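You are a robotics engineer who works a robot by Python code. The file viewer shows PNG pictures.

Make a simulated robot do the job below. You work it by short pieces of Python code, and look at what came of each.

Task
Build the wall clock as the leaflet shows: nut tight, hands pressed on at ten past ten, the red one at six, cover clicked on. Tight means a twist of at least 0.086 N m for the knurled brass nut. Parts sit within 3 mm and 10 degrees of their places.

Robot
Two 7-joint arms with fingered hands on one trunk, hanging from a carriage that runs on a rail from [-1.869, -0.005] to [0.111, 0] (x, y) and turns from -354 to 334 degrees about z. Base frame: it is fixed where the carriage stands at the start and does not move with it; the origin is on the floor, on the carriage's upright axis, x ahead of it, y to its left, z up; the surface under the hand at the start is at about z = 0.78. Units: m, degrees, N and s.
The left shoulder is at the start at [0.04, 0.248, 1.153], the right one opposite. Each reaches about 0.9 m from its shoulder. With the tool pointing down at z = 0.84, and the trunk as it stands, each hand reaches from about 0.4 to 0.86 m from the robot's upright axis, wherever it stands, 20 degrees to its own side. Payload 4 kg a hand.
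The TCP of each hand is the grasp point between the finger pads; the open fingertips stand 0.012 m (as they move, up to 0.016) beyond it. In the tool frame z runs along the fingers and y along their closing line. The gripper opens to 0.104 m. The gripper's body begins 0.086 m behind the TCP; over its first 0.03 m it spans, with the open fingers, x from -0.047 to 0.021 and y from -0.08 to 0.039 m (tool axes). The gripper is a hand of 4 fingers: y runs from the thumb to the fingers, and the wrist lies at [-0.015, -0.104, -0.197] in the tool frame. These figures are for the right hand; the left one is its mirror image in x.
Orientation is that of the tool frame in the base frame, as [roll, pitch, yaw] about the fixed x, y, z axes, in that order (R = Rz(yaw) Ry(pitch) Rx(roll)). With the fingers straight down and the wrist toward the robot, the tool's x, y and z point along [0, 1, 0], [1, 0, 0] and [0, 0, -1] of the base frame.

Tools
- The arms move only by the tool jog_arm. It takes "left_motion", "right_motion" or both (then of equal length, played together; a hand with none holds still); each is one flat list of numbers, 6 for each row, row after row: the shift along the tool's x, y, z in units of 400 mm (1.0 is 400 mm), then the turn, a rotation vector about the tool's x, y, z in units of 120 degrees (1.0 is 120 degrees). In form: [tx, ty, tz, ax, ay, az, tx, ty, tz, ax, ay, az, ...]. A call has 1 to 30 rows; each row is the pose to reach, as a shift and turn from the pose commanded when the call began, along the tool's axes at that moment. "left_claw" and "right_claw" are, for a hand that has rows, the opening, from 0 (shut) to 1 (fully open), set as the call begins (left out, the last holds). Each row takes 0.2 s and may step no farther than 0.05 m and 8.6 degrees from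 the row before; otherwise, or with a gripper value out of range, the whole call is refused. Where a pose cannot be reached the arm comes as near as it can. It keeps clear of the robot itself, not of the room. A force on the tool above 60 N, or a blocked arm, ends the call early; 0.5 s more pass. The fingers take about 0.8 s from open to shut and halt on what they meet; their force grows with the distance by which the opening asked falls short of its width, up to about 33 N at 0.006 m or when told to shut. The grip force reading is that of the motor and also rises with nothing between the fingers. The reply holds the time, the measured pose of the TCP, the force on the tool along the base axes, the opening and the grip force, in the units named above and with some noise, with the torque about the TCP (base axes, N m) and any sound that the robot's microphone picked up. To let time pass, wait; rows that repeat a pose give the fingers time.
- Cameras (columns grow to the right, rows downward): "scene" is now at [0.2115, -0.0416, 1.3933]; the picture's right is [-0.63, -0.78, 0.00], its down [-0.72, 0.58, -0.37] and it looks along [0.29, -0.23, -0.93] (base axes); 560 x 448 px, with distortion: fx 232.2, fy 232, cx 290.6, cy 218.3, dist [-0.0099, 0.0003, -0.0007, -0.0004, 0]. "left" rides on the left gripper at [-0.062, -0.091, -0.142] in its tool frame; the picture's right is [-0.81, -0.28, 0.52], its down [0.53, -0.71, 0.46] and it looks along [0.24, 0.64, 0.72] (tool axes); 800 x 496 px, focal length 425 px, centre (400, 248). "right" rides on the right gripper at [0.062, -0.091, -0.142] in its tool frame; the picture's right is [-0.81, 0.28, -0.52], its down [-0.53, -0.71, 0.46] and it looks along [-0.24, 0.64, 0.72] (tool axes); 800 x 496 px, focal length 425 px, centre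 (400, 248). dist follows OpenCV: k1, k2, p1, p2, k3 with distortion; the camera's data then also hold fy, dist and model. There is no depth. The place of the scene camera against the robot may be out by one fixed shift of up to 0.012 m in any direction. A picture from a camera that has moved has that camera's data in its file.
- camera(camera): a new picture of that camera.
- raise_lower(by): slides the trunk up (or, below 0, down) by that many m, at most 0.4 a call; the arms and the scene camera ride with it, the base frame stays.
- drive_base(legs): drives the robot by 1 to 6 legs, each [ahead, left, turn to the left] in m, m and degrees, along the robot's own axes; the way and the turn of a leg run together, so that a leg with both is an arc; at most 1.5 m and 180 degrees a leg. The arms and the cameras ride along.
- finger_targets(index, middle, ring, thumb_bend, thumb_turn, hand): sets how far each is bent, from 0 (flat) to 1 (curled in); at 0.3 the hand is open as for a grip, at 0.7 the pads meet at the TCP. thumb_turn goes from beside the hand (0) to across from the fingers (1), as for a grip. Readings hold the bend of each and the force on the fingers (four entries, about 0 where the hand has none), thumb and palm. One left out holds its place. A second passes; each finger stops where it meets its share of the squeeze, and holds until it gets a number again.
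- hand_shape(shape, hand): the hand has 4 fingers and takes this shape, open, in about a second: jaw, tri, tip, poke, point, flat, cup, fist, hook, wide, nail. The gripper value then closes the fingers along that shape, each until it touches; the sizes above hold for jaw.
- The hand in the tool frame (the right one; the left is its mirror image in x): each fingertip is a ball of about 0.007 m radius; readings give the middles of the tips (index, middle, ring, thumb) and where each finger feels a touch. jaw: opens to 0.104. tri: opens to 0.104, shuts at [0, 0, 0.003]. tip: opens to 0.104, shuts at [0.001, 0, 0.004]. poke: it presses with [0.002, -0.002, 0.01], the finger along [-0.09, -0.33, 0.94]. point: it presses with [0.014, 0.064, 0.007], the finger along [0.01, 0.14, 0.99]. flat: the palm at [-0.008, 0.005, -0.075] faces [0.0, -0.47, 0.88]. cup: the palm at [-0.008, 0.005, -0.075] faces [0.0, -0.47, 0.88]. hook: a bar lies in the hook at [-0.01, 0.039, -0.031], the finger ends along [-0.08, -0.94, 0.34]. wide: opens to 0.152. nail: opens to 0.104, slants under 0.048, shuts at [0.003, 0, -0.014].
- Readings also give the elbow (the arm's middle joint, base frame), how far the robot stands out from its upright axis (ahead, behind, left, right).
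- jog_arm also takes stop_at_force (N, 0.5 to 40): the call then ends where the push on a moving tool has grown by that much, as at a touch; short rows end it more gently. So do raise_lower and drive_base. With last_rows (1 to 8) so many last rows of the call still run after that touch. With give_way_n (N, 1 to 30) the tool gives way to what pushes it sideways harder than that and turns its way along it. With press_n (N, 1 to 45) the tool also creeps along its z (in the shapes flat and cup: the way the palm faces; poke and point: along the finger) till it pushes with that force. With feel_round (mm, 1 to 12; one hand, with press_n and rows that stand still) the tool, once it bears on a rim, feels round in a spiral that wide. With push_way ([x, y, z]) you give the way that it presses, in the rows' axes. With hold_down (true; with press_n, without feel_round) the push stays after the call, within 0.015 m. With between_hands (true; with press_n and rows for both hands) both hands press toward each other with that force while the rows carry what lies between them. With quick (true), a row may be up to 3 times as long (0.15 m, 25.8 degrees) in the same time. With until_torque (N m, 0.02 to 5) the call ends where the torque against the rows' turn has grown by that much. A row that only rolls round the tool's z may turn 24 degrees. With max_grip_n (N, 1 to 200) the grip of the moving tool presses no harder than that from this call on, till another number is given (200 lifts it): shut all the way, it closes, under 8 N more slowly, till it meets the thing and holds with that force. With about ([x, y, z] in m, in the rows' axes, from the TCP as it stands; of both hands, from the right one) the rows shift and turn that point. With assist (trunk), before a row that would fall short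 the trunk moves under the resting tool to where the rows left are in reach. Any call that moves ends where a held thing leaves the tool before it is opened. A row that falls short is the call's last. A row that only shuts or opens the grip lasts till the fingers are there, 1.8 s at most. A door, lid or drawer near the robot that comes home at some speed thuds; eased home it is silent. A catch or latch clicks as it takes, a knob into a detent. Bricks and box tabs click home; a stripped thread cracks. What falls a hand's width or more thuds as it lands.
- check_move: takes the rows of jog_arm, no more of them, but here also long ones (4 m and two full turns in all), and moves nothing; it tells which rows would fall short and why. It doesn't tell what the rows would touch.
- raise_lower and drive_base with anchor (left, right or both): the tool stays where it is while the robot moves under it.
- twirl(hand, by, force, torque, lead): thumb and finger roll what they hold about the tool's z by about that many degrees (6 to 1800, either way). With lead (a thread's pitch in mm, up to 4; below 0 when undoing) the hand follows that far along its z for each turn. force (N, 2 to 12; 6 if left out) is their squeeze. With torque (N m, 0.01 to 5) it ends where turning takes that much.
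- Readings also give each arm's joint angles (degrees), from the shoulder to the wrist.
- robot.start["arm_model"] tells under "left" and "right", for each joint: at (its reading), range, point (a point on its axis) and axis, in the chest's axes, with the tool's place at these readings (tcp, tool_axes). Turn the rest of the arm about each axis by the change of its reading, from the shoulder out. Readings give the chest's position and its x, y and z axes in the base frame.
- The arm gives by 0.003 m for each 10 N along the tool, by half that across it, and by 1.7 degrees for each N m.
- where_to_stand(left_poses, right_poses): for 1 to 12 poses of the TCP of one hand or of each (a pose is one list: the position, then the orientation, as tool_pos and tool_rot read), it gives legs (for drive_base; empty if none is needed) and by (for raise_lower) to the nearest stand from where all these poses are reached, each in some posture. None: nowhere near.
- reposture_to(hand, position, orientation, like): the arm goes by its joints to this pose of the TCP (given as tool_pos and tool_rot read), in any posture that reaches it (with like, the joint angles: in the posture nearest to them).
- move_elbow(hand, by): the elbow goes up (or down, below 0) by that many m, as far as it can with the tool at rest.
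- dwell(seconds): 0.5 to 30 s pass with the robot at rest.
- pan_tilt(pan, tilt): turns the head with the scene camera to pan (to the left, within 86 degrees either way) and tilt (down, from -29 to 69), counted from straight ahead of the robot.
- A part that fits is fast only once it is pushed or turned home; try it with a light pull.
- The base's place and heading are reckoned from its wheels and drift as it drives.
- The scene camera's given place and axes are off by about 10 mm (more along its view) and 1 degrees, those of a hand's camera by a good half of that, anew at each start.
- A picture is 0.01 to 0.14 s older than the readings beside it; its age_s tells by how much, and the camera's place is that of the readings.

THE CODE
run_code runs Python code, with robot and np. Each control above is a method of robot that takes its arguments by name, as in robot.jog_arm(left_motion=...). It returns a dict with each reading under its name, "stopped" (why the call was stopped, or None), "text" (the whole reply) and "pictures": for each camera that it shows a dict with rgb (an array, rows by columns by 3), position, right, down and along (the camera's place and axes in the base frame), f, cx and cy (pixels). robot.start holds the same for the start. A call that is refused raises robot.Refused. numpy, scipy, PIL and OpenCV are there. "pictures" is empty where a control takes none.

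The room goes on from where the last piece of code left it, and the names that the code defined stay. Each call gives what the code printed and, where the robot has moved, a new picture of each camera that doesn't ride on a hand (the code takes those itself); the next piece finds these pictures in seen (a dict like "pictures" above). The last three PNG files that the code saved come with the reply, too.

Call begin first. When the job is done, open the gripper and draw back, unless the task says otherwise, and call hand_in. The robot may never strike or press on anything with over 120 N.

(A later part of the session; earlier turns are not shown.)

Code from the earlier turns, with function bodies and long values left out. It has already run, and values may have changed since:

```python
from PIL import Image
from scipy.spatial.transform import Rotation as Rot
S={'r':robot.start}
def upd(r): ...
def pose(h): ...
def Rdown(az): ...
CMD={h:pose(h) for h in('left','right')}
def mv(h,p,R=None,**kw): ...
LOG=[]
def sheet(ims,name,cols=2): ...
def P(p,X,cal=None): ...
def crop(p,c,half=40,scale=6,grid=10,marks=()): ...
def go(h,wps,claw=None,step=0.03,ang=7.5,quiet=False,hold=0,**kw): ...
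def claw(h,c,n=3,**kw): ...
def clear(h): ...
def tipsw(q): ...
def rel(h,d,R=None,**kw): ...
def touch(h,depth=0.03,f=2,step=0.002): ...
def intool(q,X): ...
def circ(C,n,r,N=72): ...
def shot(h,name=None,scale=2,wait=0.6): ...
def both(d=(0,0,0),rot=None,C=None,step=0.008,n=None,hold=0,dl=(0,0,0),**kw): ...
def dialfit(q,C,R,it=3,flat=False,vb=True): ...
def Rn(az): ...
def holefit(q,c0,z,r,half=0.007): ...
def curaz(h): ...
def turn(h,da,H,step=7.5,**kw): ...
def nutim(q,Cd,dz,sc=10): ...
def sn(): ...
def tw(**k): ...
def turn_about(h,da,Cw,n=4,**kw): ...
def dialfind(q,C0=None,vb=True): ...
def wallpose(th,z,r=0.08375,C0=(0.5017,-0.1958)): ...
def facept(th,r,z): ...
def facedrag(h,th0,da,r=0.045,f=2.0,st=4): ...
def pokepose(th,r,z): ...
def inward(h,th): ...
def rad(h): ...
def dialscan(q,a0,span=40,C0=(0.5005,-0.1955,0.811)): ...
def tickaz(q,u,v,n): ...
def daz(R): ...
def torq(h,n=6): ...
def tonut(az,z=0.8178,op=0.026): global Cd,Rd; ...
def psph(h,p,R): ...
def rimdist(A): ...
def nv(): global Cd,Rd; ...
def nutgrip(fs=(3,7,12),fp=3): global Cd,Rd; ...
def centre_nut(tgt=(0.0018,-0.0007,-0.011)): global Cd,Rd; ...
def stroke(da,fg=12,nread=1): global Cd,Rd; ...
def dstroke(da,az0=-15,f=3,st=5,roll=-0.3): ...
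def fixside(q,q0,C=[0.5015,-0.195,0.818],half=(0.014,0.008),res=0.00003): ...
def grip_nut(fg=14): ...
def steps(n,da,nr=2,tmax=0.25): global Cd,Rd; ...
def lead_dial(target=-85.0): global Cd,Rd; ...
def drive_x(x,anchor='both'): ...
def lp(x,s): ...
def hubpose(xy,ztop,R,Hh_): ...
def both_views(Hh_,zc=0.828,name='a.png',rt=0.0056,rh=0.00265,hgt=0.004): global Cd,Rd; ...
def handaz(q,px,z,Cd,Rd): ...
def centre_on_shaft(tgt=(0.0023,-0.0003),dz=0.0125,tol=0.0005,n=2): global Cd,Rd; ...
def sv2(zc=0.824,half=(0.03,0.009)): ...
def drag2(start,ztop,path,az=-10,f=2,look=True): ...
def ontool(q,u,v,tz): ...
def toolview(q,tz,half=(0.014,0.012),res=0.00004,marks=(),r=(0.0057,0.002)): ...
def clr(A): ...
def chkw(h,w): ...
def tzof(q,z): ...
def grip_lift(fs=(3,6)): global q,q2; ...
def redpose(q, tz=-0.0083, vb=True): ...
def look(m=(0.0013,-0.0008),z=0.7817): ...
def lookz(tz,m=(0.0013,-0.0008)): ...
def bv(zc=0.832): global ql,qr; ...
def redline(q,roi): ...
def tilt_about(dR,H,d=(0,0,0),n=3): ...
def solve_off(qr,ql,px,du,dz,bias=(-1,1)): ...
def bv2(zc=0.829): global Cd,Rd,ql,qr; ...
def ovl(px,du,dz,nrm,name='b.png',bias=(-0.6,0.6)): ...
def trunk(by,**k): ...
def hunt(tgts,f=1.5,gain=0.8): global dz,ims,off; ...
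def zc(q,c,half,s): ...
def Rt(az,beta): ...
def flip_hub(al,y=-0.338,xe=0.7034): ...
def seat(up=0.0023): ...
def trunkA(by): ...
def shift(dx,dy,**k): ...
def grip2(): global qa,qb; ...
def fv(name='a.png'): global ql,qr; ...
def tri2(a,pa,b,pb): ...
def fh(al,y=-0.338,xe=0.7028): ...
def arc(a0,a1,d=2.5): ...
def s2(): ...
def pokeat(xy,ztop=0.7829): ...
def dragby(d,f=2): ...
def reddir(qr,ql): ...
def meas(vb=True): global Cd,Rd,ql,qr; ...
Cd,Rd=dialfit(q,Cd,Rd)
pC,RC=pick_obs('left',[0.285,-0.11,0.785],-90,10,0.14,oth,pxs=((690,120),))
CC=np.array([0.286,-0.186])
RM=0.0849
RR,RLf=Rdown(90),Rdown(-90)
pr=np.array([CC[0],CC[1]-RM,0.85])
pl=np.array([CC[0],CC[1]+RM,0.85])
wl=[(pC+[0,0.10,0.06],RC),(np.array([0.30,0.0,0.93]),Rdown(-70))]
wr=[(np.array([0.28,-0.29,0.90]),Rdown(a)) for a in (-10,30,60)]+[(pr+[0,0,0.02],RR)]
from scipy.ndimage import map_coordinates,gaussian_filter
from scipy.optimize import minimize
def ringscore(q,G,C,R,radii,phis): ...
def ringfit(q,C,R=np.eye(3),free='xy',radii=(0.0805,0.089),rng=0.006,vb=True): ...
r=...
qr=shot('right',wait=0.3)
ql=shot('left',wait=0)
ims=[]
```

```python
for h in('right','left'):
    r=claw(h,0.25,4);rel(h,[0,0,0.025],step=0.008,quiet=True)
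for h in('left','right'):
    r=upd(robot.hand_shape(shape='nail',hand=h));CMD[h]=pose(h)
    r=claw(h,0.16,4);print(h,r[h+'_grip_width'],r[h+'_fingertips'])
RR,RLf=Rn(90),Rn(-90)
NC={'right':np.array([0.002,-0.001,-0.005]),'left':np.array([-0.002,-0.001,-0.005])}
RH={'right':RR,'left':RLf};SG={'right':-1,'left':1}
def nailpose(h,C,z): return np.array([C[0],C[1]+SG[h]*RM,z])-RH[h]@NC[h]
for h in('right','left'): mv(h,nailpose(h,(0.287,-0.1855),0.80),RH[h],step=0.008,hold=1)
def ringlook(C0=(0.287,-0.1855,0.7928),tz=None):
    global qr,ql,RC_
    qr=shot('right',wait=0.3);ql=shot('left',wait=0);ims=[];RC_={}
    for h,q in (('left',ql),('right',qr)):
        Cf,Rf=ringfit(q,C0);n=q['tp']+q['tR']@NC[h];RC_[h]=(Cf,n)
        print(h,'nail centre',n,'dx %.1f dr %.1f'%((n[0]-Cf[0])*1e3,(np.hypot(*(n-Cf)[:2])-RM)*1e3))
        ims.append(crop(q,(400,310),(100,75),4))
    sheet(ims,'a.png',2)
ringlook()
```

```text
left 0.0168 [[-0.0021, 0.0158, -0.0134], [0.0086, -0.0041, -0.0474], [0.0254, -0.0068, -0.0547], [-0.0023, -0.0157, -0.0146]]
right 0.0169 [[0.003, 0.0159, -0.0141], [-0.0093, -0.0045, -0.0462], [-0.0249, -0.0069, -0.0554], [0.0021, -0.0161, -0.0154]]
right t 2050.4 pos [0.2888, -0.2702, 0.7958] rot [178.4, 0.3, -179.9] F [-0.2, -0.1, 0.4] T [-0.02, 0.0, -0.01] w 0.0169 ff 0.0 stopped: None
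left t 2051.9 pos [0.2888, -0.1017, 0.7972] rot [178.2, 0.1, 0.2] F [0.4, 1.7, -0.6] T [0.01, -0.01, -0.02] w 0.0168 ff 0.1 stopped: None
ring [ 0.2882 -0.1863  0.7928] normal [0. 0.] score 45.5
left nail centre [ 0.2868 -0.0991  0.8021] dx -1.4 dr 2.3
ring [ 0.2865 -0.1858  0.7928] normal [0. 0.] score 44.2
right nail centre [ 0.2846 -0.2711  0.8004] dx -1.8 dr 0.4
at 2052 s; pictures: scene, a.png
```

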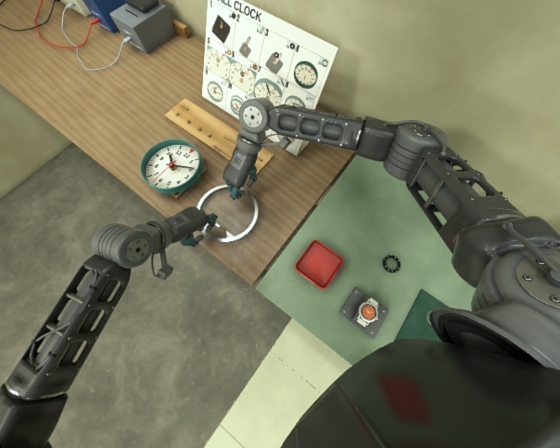

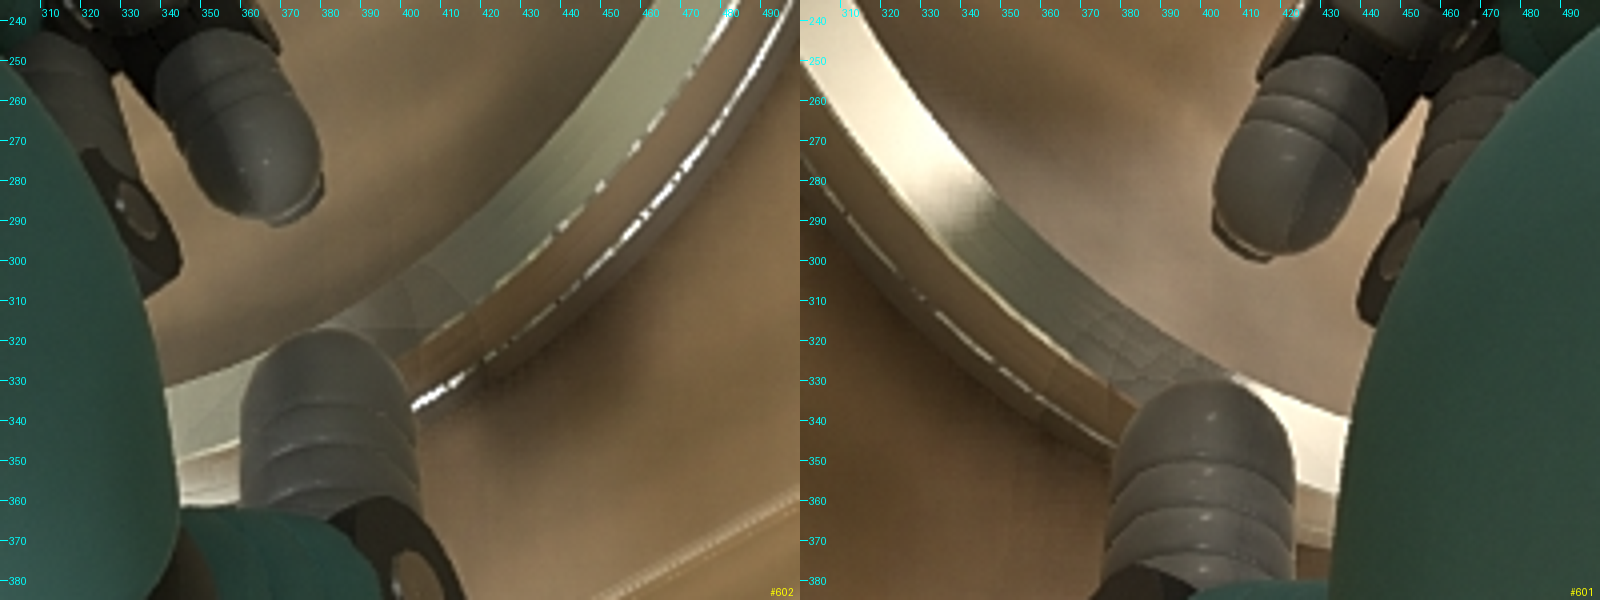

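```python
rel('right',[0.0018,0.0004,-0.010],step=0.004,quiet=True);rel('left',[0.0014,-0.002,-0.010],step=0.004,quiet=True)
Z0={}
for h in('right','left'):
    r=touch(h,0.014,1.5,0.002)
    r=go(h,[CMD[h]],hold=4,press_n=1.5);Z0[h]=r[h+'_tool_pos'][2];print(r.get(h+'_touch'))
for h in('right','left'):
    r=rel(h,[0,0,0.0048],step=0.002,hold=2);print(h,'rise %.1f'%((r[h+'_tool_pos'][2]-Z0[h])*1e3))
ringlook()
for h,q in (('left',ql),('right',qr)):
    Cf,Rf=ringfit(q,RC_[h][0],free='xyz');print(h,'top tz',tzof(q,Cf[2]))
```

```text
!! ["stopped in row 6 (right hand): the force on the tool changed by as much as was asked; the commanded pose now lies on the row's line, as far along as the tool got"]
right t 2056.0 pos [0.292, -0.2693, 0.7798] rot [178.4, 0.3, -179.9] F [-0.4, -0.1, 1.9] T [0.01, 0.02, -0.01] w 0.0165 ff 0.0 stopped: True
right t 2057.5 pos [0.292, -0.2696, 0.7803] rot [178.4, 0.3, -179.9] F [0.0, 0.2, 0.0] T [0.01, 0.01, 0.04] w 0.0165 ff 0.1 stopped: None
[[0.0059, 0.0118, -0.0067], None, None, None]
  !! ["stopped in row 5 (left hand): the force on the tool changed by as much as was asked; the commanded pose now lies on the row's line, as far along as the tool got"]
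left t 2059.1 pos [0.2904, -0.1041, 0.7796] rot [178.2, 0.1, 0.2] F [0.0, -1.2, 1.4] T [0.04, 0.02, 0.02] w 0.0164 ff 0.1 stopped: True
left t 2060.5 pos [0.2903, -0.1042, 0.7792] rot [178.2, 0.1, 0.2] F [-0.1, 0.3, 2.3] T [-0.05, 0.01, 0.0] w 0.0169 ff 0.2 stopped: None
[[-0.0065, 0.0105, -0.0068], None, None, None]
right t 2061.5 pos [0.291, -0.2704, 0.7851] rot [178.4, 0.3, -179.9] F [0.2, 0.4, -0.1] T [-0.01, -0.03, 0.0] w 0.0159 ff 0.0 stopped: None
right rise 4.8
left t 2062.6 pos [0.2892, -0.1044, 0.7839] rot [178.2, 0.1, 0.2] F [0.7, -0.6, -0.3] T [0.03, 0.0, 0.01] w 0.0162 ff 0.0 stopped: None
left rise 4.7
ring [ 0.2879 -0.1876  0.7928] normal [0. 0.] score 38.5
left nail centre [ 0.2875 -0.1032  0.789 ] dx -0.4 dr -0.5
ring [ 0.2853 -0.1842  0.7928] normal [0. 0.] score 38.5
right nail centre [ 0.2868 -0.2709  0.7909] dx 1.6 dr 1.8
ring [ 0.2881 -0.1858  0.7945] normal [0. 0.] score 45.1
left top tz -0.010504855391256788
ring [ 0.2857 -0.186   0.7944] normal [0. 0.] score 42.7
right top tz -0.008464421093302619
at 2063 s; pictures: scene, a.png
```

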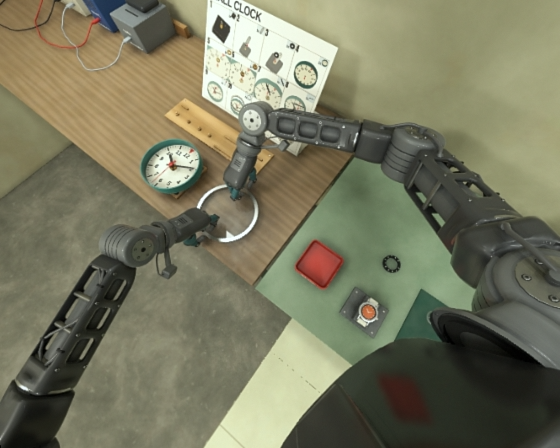

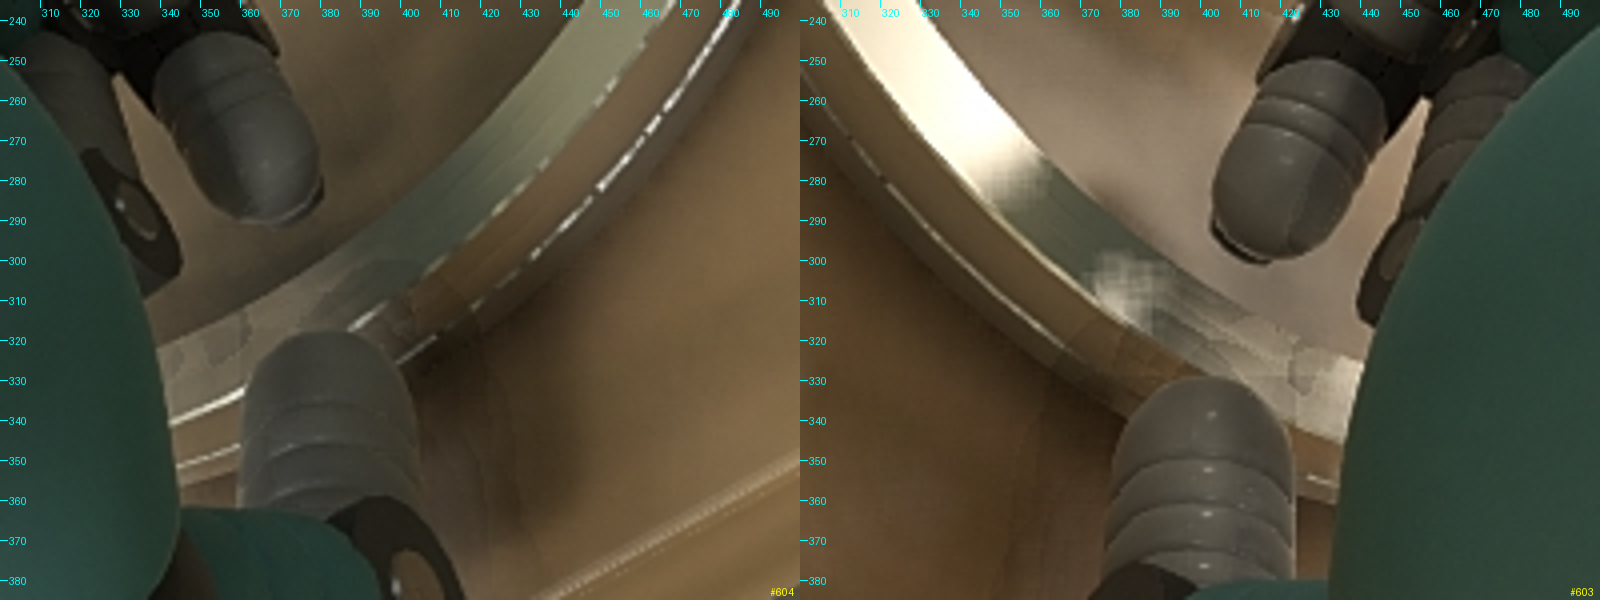

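```python
def rd(r):
    for h in('left','right'):print(h,r[h+'_tool_pos'],'w',r[h+'_grip_width'],r[h+'_finger forces'],'F',r.get(h+'_mean force',r[h+'_contact_force']),r.get(h+'_touch'))
def holdboth(n=8,**kw):
    z=[0.0]*6*n
    r=upd(robot.jog_arm(left_motion=z,right_motion=z,**kw));print(r['stopped'],[l for l in r['text'].split('\n') if 'heard' in l]);rd(r);return r
r=holdboth(9,left_claw=0,right_claw=0,max_grip_n=4)
r=holdboth(8,left_claw=0,right_claw=0,max_grip_n=8)
ringlook()
```

```text
None []
left [0.2897, -0.104, 0.7839] w 0.0046 [3.7, 0.0, 0.0, 0.1, 1.0, 0.0] F [-0.26, -1.91, 0.51] [[-0.0021, 0.0021, -0.0084], None, None, [0.0012, -0.0058, -0.0085]]
right [0.2913, -0.2701, 0.7855] w 0.0034 [4.3, 0.0, 0.1, 0.1, 1.8, 0.1] F [-0.18, 1.92, 0.1] [[0.0001, 0.0016, -0.0089], None, None, [-0.0005, -0.0056, -0.0075]]
None []
left [0.2899, -0.104, 0.7843] w 0.0032 [8.3, 0.1, 0.0, 0.0, 5.8, 0.0] F [-0.53, -2.43, 1.86] [[-0.0012, 0.0019, -0.0076], None, None, [0.0007, -0.0064, -0.0073]]
right [0.2916, -0.2706, 0.7858] w 0.0019 [7.3, 0.0, 0.1, 0.0, 5.4, 0.0] F [-0.02, 2.13, -0.04] [[0.0007, 0.0035, -0.0074], None, None, [0.0001, -0.0057, -0.0077]]
ring [ 0.2875 -0.1884  0.7928] normal [0. 0.] score 41.3
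left nail centre [ 0.2873 -0.1035  0.7897] dx -0.2 dr -0.1
ring [ 0.285  -0.1853  0.7928] normal [0. 0.] score 39.6
right nail centre [ 0.287  -0.2706  0.7913] dx 2.1 dr 0.4
at 2068 s; pictures: scene, a.png
```

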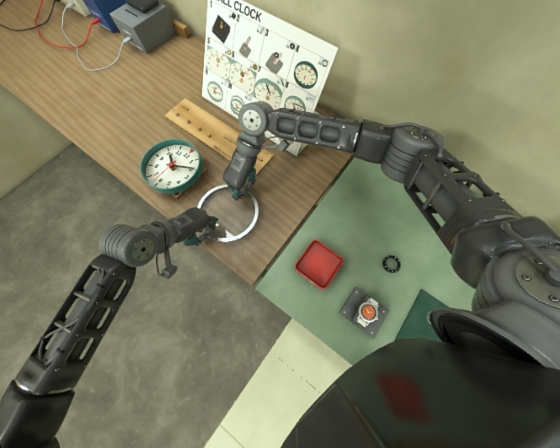

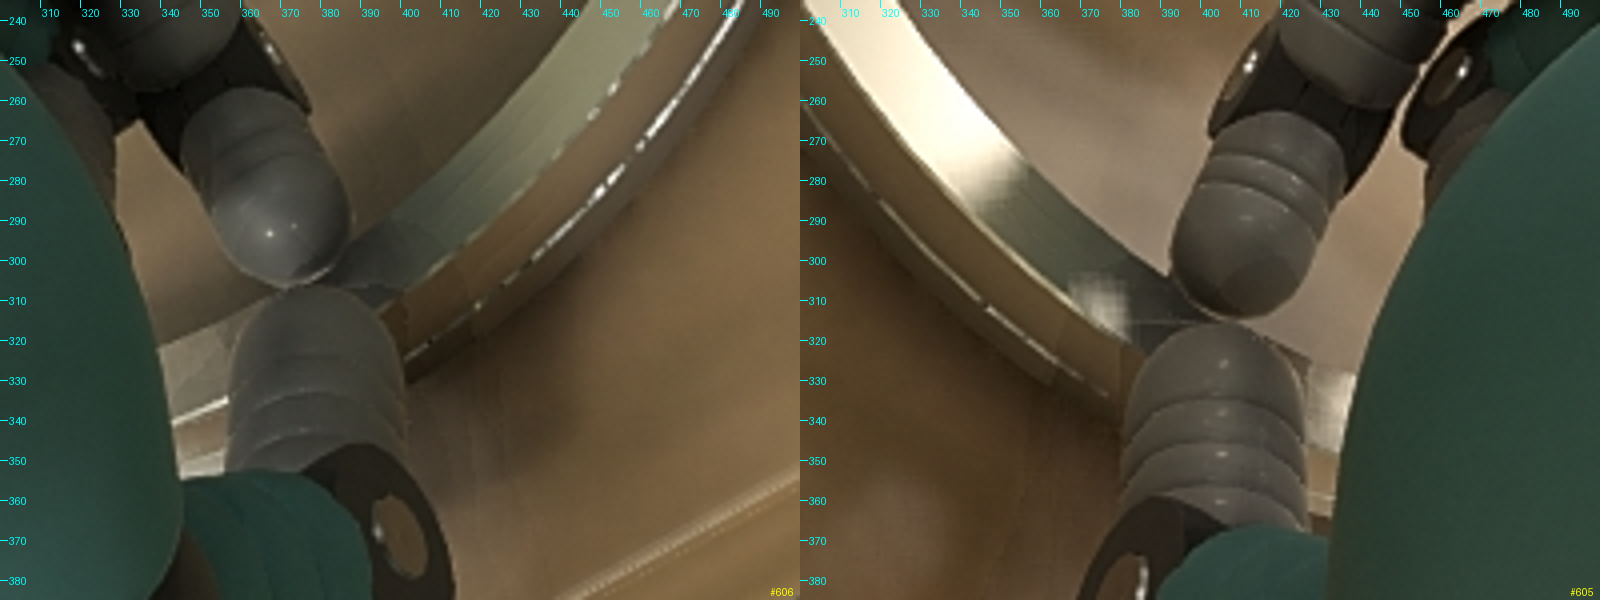

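```python
r=both((0,0,0.01),step=0.002,hold=3);rd(r)
def coverpose(C0,vb=True):
    global qr,ql
    qr=shot('right',wait=0.2);ql=shot('left',wait=0);o={}
    for h,q in (('left',ql),('right',qr)):
        o[h]=ringfit(q,C0,free='all',vb=False);print(h,'ring',o[h][0],'normal',np.degrees(o[h][1][:2,2]).round(1),'in tool',(intool(q,o[h][0])*1e3).round(1))
    return o
o=coverpose((0.2865,-0.186,0.804))
r=upd(robot.dwell(seconds=6));rd(r)
o=coverpose((0.2865,-0.186,0.804))
sheet([Image.fromarray(ql['rgb']),Image.fromarray(qr['rgb'])],'a.png',2)
```

```text
left t 2070.0 pos [0.2901, -0.1045, 0.795] rot [178.2, 0.1, 0.2] F [-0.5, -3.1, -0.2] T [-0.01, -0.01, 0.0] w 0.0026 ff 8.2 stopped: False
right t 2070.0 pos [0.291, -0.2701, 0.7938] rot [178.5, 0.3, -179.9] F [0.4, 3.2, -0.9] T [-0.02, 0.03, -0.02] w 0.0018 ff 8.4 stopped: False
left [0.2901, -0.1045, 0.795] w 0.0026 [7.4, 0.0, 0.0, 0.1, 4.5, 0.0] F [-0.05, -3.26, -0.58] [[-0.0002, 0.002, -0.0073], None, None, [0.0009, -0.0065, -0.0082]]
right [0.291, -0.2701, 0.7938] w 0.0018 [8.2, 0.1, 0.0, 0.0, 5.2, 0.0] F [-0.17, 2.83, -0.44] [[0.001, 0.0026, -0.0066], None, None, [-0.0011, -0.0051, -0.0076]]
left ring [ 0.2883 -0.1821  0.8071] normal [-2.8 -1.2] in tool [ -1.6  77.9 -10.2]
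right ring [ 0.2869 -0.1871  0.8046] normal [-3.2  0.1] in tool [ 2.8 81.4 -7.1]
left [0.2901, -0.1046, 0.795] w 0.0025 [7.6, 0.0, 0.0, 0.0, 4.3, 0.0] F [-0.21, -3.31, -0.48] [[-0.0004, 0.0016, -0.0079], None, None, [0.001, -0.0058, -0.008]]
right [0.2911, -0.27, 0.7939] w 0.0011 [8.4, 0.1, 0.0, 0.1, 4.9, 0.0] F [0.16, 3.19, -0.35] [[0.0058, 0.0019, -0.0064], None, None, [-0.001, -0.0064, -0.0069]]
left ring [ 0.2884 -0.1792  0.809 ] normal [-3.4 -1.6] in tool [ -1.5  75.  -12.2]
right ring [ 0.2863 -0.1845  0.8015] normal [-3.4 -0.7] in tool [ 3.6 83.8 -3.9]
at 2077 s; pictures: scene, a.png
```

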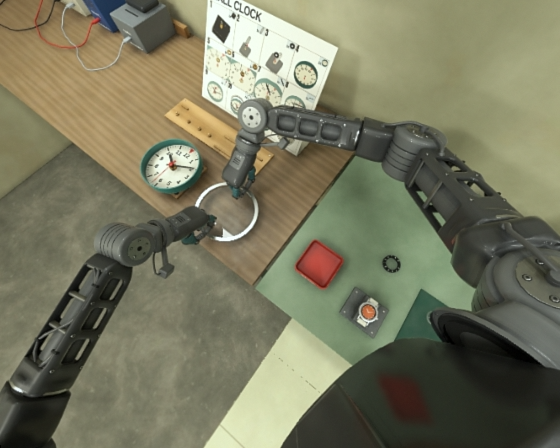

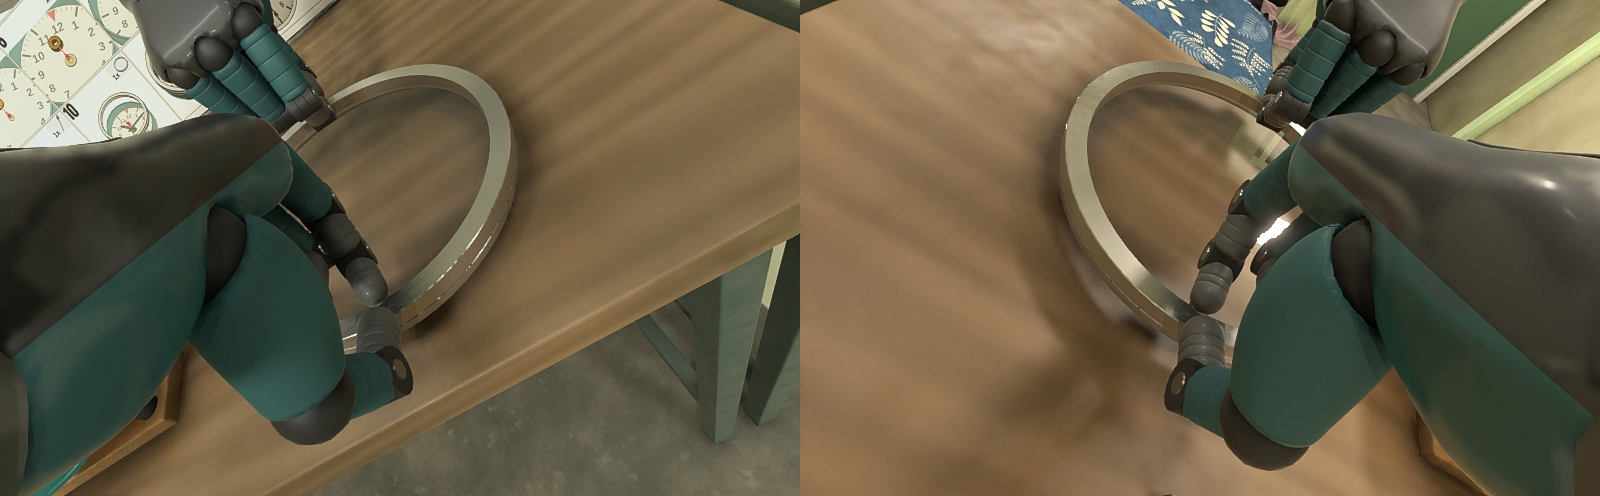

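```python
r=both((0,0,-0.01),step=0.002,hold=2)
r=holdboth(4,left_claw=0.16,right_claw=0.16)
rel('right',[-0.0032,0.001,0],step=0.002,quiet=True,hold=1);rel('left',[-0.0018,-0.0008,0],step=0.002,quiet=True,hold=1)
for h in('right','left'):
    r=touch(h,0.010,1.5,0.002)
    r=go(h,[CMD[h]],hold=4,press_n=1.5,quiet=True);Z0[h]=r[h+'_tool_pos'][2]
for h in('right','left'):
    r=rel(h,[0,0,0.0045],step=0.002,hold=2,quiet=True);print(h,'rise %.1f'%((r[h+'_tool_pos'][2]-Z0[h])*1e3))
ringlook()
r=holdboth(9,left_claw=0,right_claw=0,max_grip_n=4)
r=holdboth(8,left_claw=0,right_claw=0,max_grip_n=8)
r=both((0,0,0.01),step=0.002,hold=3);rd(r)
o=coverpose((0.2865,-0.186,0.804))
r=upd(robot.dwell(seconds=6));rd(r)
o=coverpose((0.2865,-0.186,0.804))
sheet([Image.fromarray(ql['rgb']),Image.fromarray(qr['rgb'])],'a.png',2)
```

```text
left t 2078.6 pos [0.2899, -0.1049, 0.7857] rot [178.3, 0.2, 0.2] F [-1.0, -1.5, 0.3] T [0.0, 0.01, 0.0] w 0.0025 ff 8.1 stopped: False
right t 2078.6 pos [0.2909, -0.2681, 0.7865] rot [178.4, 0.3, -180.0] F [0.6, 1.2, 1.4] T [0.01, 0.03, -0.03] w 0.0017 ff 7.9 stopped: False
None []
left [0.2898, -0.1047, 0.7857] w 0.0169 [0.0, 0.1, 0.0, 0.0, 0.1, 0.1] F [0.12, -0.46, 0.13] None
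right [0.2909, -0.2697, 0.7848] w 0.017 [0.0, 0.0, 0.0, 0.1, 0.0, 0.1] F [-0.15, 0.61, 0.65] None
  !! ["stopped in row 5 (right hand): the force on the tool changed by as much as was asked; the commanded pose now lies on the row's line, as far along as the tool got"]
right t 2083.1 pos [0.2881, -0.2687, 0.7802] rot [178.4, 0.3, -179.9] F [-0.8, 0.6, 2.1] T [-0.01, 0.0, 0.02] w 0.0167 ff 0.1 stopped: True
  !! ["stopped in row 5 (left hand): the force on the tool changed by as much as was asked; the commanded pose now lies on the row's line, as far along as the tool got"]
left t 2085.8 pos [0.2877, -0.1045, 0.7793] rot [178.2, 0.2, 0.1] F [1.3, 0.9, 1.1] T [-0.05, -0.03, 0.0] w 0.0169 ff 0.0 stopped: True
right rise 2.0
left rise 4.6
ring [ 0.2869 -0.188   0.7928] normal [0. 0.] score 39.0
left nail centre [ 0.2853 -0.1021  0.7888] dx -1.6 dr 1.1
ring [ 0.2855 -0.1865  0.7928] normal [0. 0.] score 42.1
right nail centre [ 0.2836 -0.2688  0.7876] dx -1.9 dr -2.6
None []
left [0.287, -0.1043, 0.7841] w 0.0045 [3.3, 0.0, 0.0, 0.0, 2.1, 0.0] F [-0.25, -1.2, 0.56] [[-0.0032, 0.0023, -0.0097], None, None, [0.0004, -0.0057, -0.0086]]
right [0.2873, -0.2686, 0.7827] w 0.004 [3.7, 0.0, 0.0, 0.1, 2.2, 0.1] F [0.09, 1.33, 0.3] [[0.0012, 0.002, -0.0078], None, None, [0.0024, -0.0062, -0.0101]]
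None []
left [0.2869, -0.1045, 0.7845] w 0.0035 [8.1, 0.0, 0.0, 0.1, 6.1, 0.0] F [-0.44, -1.91, 1.48] [[-0.0003, 0.0013, -0.0091], None, None, [0.0005, -0.0062, -0.0081]]
right [0.2871, -0.2685, 0.783] w 0.0028 [8.6, 0.0, 0.0, 0.0, 6.2, 0.0] F [-0.48, 2.02, 1.11] [[0.0002, 0.0015, -0.0078], None, None, [0.0013, -0.0059, -0.0096]]
left t 2096.5 pos [0.2893, -0.1035, 0.7928] rot [178.2, 0.1, 0.2] F [-0.7, -3.7, -0.5] T [0.0, -0.01, 0.03] w 0.0025 ff 7.8 stopped: False
right t 2096.5 pos [0.2856, -0.2677, 0.7943] rot [178.3, 0.3, -179.7] F [-0.5, 3.3, -1.0] T [-0.06, 0.02, 0.01] w 0.0023 ff 8.1 stopped: False
left [0.2893, -0.1035, 0.7928] w 0.0025 [7.8, 0.0, 0.1, 0.1, 4.9, 0.1] F [0.44, -2.97, -0.21] [[-0.0009, 0.0019, -0.008], None, None, [0.0014, -0.0069, -0.0077]]
right [0.2856, -0.2677, 0.7943] w 0.0023 [7.9, 0.0, 0.0, 0.1, 5.1, 0.0] F [-0.1, 2.55, -0.5] [[0.0007, 0.0023, -0.0071], None, None, [-0.0001, -0.0051, -0.0089]]
left ring [ 0.2876 -0.1817  0.8075] normal [-3.2 -0.6] in tool [ 0.1 79.  -9.4]
right ring [ 0.2871 -0.1901  0.806 ] normal [-3.6  0.7] in tool [ -0.7  78.7 -10.2]
left [0.2894, -0.1036, 0.7928] w 0.0035 [8.5, 0.0, 0.1, 0.0, 5.2, 0.0] F [0.04, -3.06, -0.32] [[-0.0081, 0.0032, -0.0079], None, None, [0.0002, -0.0064, -0.0083]]
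right [0.2856, -0.2677, 0.7942] w 0.003 [8.0, 0.0, 0.0, 0.1, 5.3, 0.0] F [-0.14, 3.04, -0.49] [[0.0027, 0.0019, -0.008], None, None, [0.0006, -0.0058, -0.0089]]
left ring [ 0.2867 -0.183   0.807 ] normal [-3.  -0.7] in tool [-1.1 80.2 -8.9]
right ring [ 0.2863 -0.1878  0.8036] normal [-3. -0.] in tool [ 0.2 81.1 -7.8]
at 2104 s; pictures: scene, a.png
```

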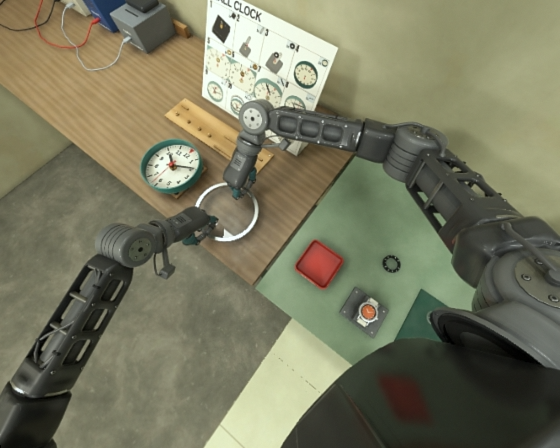

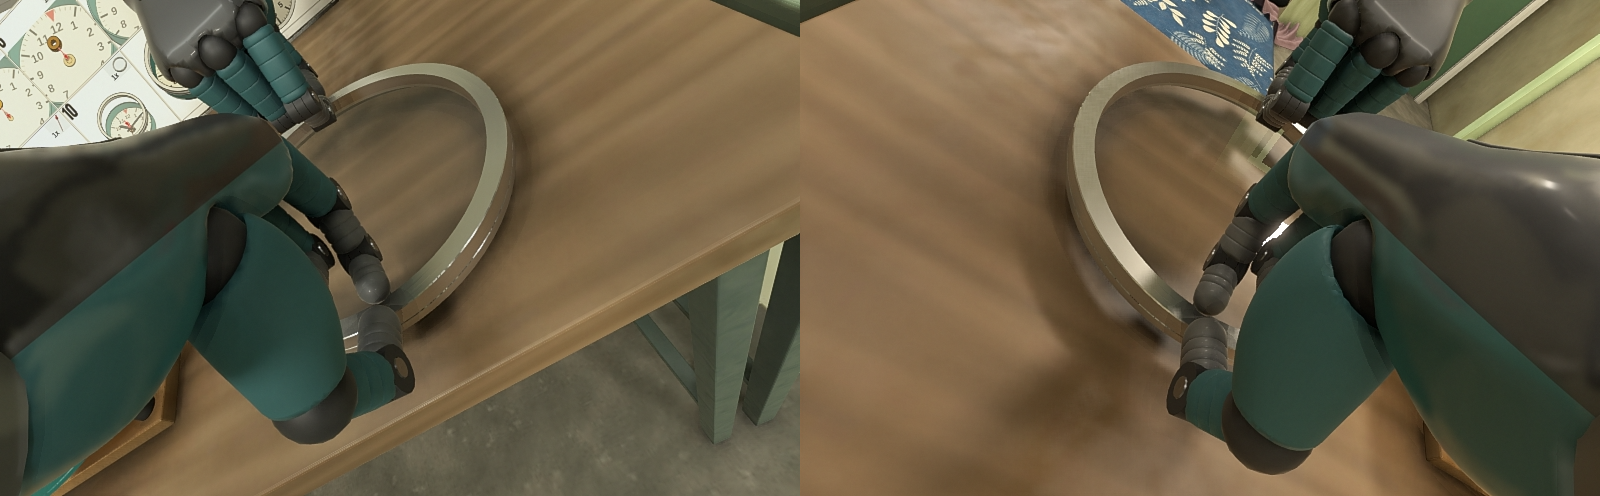

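```python
for i in (605,606): ringfit(LOG[i],(0.2865,-0.186,0.7928),free='all')
Cm=(CMD['left'][0]+CMD['right'][0])/2+[0,0,0.005]
r=both((0,0,0.004),rot=np.array([0,3.0,0]),C=Cm,n=3,hold=2)
r=both((0,0,0),dl=(0,-0.001,0),n=2,hold=3);rd(r)
o=coverpose((0.2865,-0.186,0.808))
r=upd(robot.raise_lower(by=0.06));print(r['stopped']);rd(r)
for h in('left','right'):CMD[h]=pose(h)
o=coverpose((0.2865,-0.186,0.868))
sheet([Image.fromarray(ql['rgb']),Image.fromarray(qr['rgb'])],'a.png',2)
```

```text
ring [ 0.2855 -0.1862  0.7935] normal [ 0.12 -0.38] score 43.5
ring [ 0.2877 -0.1874  0.7935] normal [0.02 0.2 ] score 45.9
left t 2104.6 pos [0.2878, -0.1029, 0.7978] rot [178.2, 2.9, 0.3] F [0.5, -1.9, -0.7] T [0.04, -0.01, 0.04] w 0.0036 ff 7.6 stopped: False
right t 2104.6 pos [0.2881, -0.2665, 0.7977] rot [178.3, -2.9, -180.0] F [-0.6, 3.6, -0.6] T [-0.09, -0.01, -0.03] w 0.003 ff 7.8 stopped: False
left t 2105.8 pos [0.288, -0.1034, 0.7976] rot [178.1, 2.9, 0.3] F [0.3, -2.0, -0.3] T [0.01, -0.01, 0.06] w 0.0036 ff 8.0 stopped: False
right t 2105.8 pos [0.2883, -0.2668, 0.7979] rot [178.1, -2.9, -179.9] F [-1.3, 1.1, -1.0] T [-0.02, -0.01, 0.03] w 0.0024 ff 8.1 stopped: False
left [0.288, -0.1034, 0.7976] w 0.0036 [7.6, 0.0, 0.1, 0.1, 5.7, 0.1] F [0.56, -1.89, -0.29] [[-0.0082, 0.0027, -0.0078], None, None, [-0.0001, -0.0057, -0.0077]]
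right [0.2883, -0.2668, 0.7979] w 0.0024 [7.6, 0.1, 0.1, 0.1, 6.4, 0.0] F [-0.12, 2.3, -0.88] [[0.0011, 0.0026, -0.0066], None, None, [0.0019, -0.0072, -0.0073]]
left ring [ 0.2876 -0.1854  0.8075] normal [ 0.3 -0.3] in tool [-0.9 81.1 -8. ]
right ring [ 0.2859 -0.1882  0.8059] normal [0.5 0. ] in tool [ 0.6 81.1 -6.8]
None
left [0.2868, -0.105, 0.8566] w 0.0037 [7.3, 0.0, 0.0, 0.1, 5.9, 0.0] F [0.2, -1.6, -0.9] [[-0.0084, 0.0027, -0.0077], None, None, [0.0001, -0.0058, -0.0084]]
right [0.2864, -0.2684, 0.8567] w 0.0025 [7.2, 0.0, 0.0, 0.1, 6.2, 0.0] F [-0.3, 0.7, -0.9] [[0.001, 0.0023, -0.0082], None, None, [0.0021, -0.0073, -0.0081]]
left ring [ 0.287  -0.1858  0.8682] normal [ 1.4 -0.3] in tool [-1.2 81.4 -7.5]
right ring [ 0.2852 -0.187   0.8669] normal [ 1.2 -0.1] in tool [ 1.2 80.9 -6.4]
at 2108 s; pictures: scene, a.png
```

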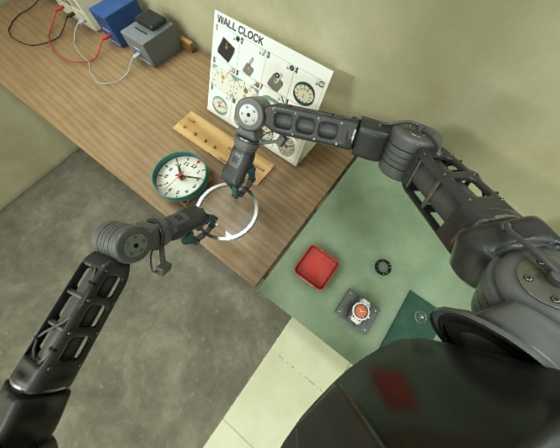

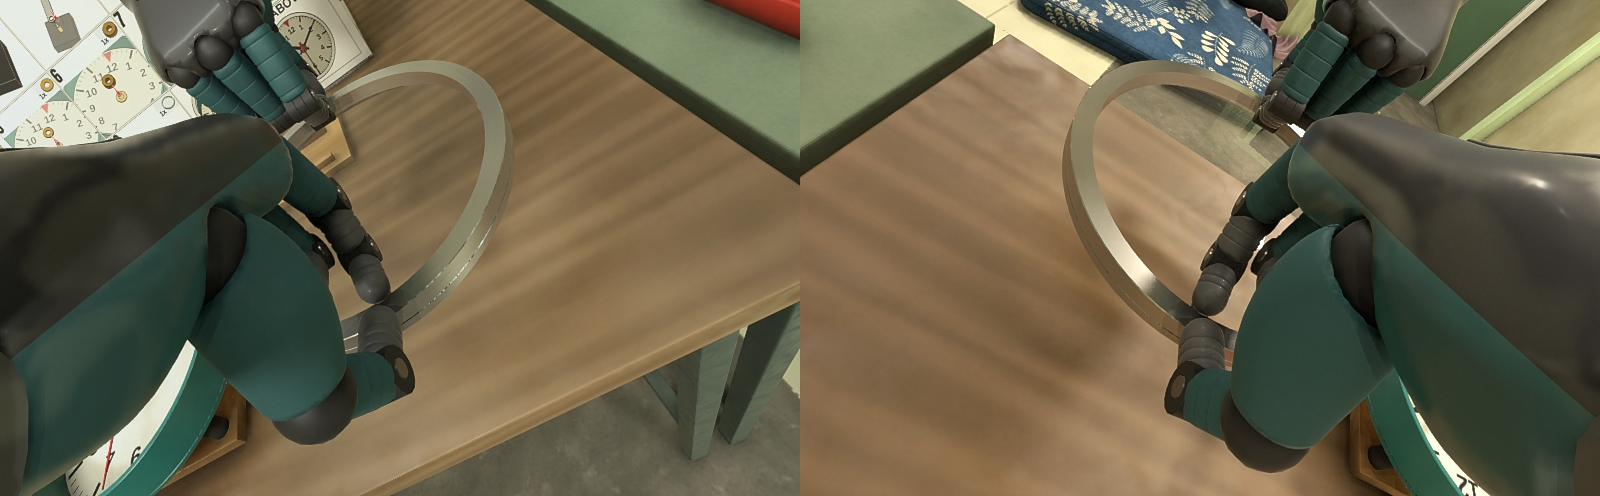

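```python
bx=S['r']['robot x, y, heading'][0]
drive_x(bx+0.2155,anchor=None);rd(S['r'])
def align(z,show=True):
    global Cd,Rd,o,D
    p=(pose('left')[0]+pose('right')[0])/2
    o=coverpose((p[0]-0.001,p[1],p[2]+0.0105));D={}
    for h,q in (('left',ql),('right',qr)):
        D[h]=dialfit(q,[0.5015,-0.1955,0.8098],Rd)
        print('   cover-dial mm',((o[h][0]-D[h][0])*1e3).round(1))
    if show: sheet([Image.fromarray(ql['rgb']),Image.fromarray(qr['rgb'])],'a.png',2)
align(0)
```

```text
[0.0138, -0.0009, -13.9] None
left t 2110.4 pos [0.5037, -0.1045, 0.8569] rot [178.1, 3.1, 0.2] F [-0.2, -2.3, -0.1] T [0.07, -0.03, 0.01] w 0.0039 ff 7.9 stopped: None
right t 2110.4 pos [0.5036, -0.268, 0.856] rot [178.1, -2.9, -180.0] F [-0.3, 3.1, 0.2] T [-0.02, -0.04, 0.03] w 0.0024 ff 8.2 stopped: None
left [0.5037, -0.1045, 0.8569] w 0.0039 [7.3, 0.1, 0.1, 0.0, 4.5, 0.1] F [-0.2, -2.3, -0.1] [[0.0001, 0.0016, -0.008], None, None, [0.0009, -0.0062, -0.0081]]
right [0.5036, -0.268, 0.856] w 0.0024 [7.9, 0.0, 0.0, 0.0, 5.5, 0.0] F [-0.3, 3.1, 0.2] [[-0.0015, 0.0016, -0.008], None, None, [0.0011, -0.0066, -0.0075]]
left ring [ 0.504  -0.1851  0.8666] normal [ 0.5 -0.3] in tool [-0.1 81.4 -7. ]
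right ring [ 0.5039 -0.1874  0.867 ] normal [ 0.4 -0.5] in tool [ 0.1 81.1 -6.1]
dial [ 0.502  -0.1939  0.8101] 12 at az -88.8 normal [-0.24  0.14] n 5 rms 0.04
   cover-dial mm [ 2.   8.8 56.5]
dial [ 0.5023 -0.1944  0.8116] 12 at az -89.0 normal [0.05 0.15] n 4 rms 0.01
   cover-dial mm [ 1.6  7.1 55.4]
at 2111 s; pictures: scene, a.png
```

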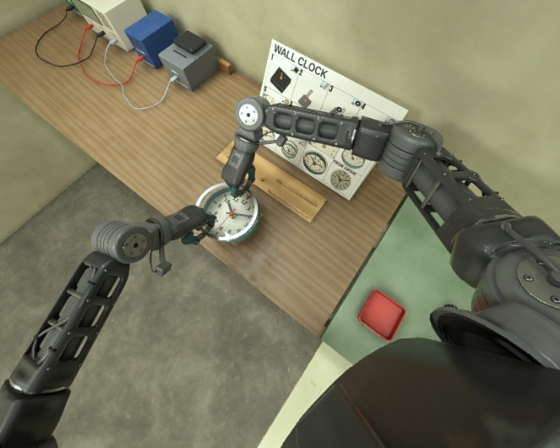

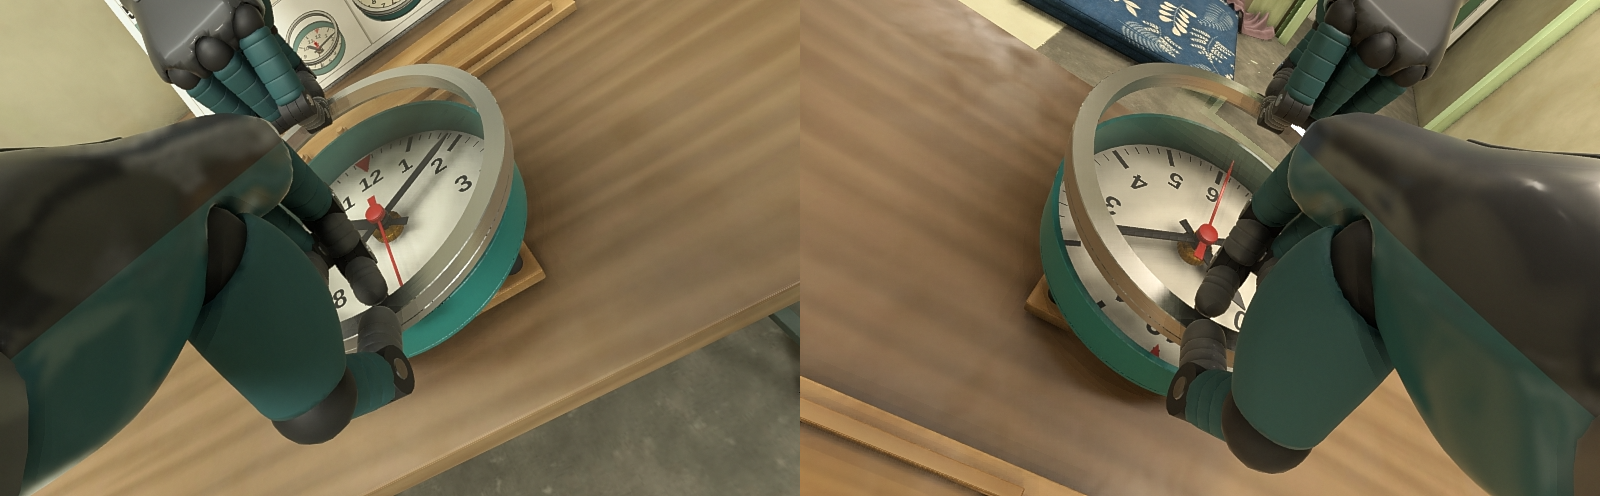

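```python
r=both((-0.0018,-0.008,-0.012),step=0.003,hold=2);rd(r)
align(0)
sheet([crop(ql,(440,215),(110,165),3),crop(qr,(360,215),(110,165),3)],'b.png',2)
```

```text
left t 2112.5 pos [0.5025, -0.1135, 0.8454] rot [178.1, 2.9, 0.1] F [0.0, -2.0, -1.2] T [0.02, 0.02, 0.01] w 0.0034 ff 7.9 stopped: False
right t 2112.5 pos [0.502, -0.2758, 0.8455] rot [178.1, -2.9, -180.0] F [-1.0, 2.0, -0.9] T [0.03, 0.0, -0.03] w 0.002 ff 8.0 stopped: False
left [0.5025, -0.1135, 0.8454] w 0.0034 [7.2, 0.0, 0.0, 0.0, 5.1, 0.0] F [-0.01, -1.67, -0.53] [[0.0003, 0.0021, -0.0079], None, None, [-0.0001, -0.0078, -0.0089]]
right [0.502, -0.2758, 0.8455] w 0.002 [7.6, 0.1, 0.1, 0.0, 5.6, 0.0] F [-0.05, 1.79, -0.29] [[-0.0007, 0.0013, -0.0072], None, None, [0.0024, -0.0071, -0.0059]]
left ring [ 0.5019 -0.195   0.8554] normal [ 0.7 -0.1] in tool [-0.  81.5 -6.7]
right ring [ 0.5021 -0.1966  0.8542] normal [0.6 0.2] in tool [ 0.3 80.2 -7.1]
dial [ 0.5019 -0.1945  0.8118] 12 at az -89.0 normal [0.02 0.06] n 4 rms 0.02
   cover-dial mm [ 0.  -0.5 43.6]
dial [ 0.5022 -0.1938  0.8085] 12 at az -89.3 normal [-0.09 -0.09] n 4 rms 0.02
   cover-dial mm [-0.1 -2.8 45.7]
at 2113 s; pictures: scene, a.png, b.png
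```

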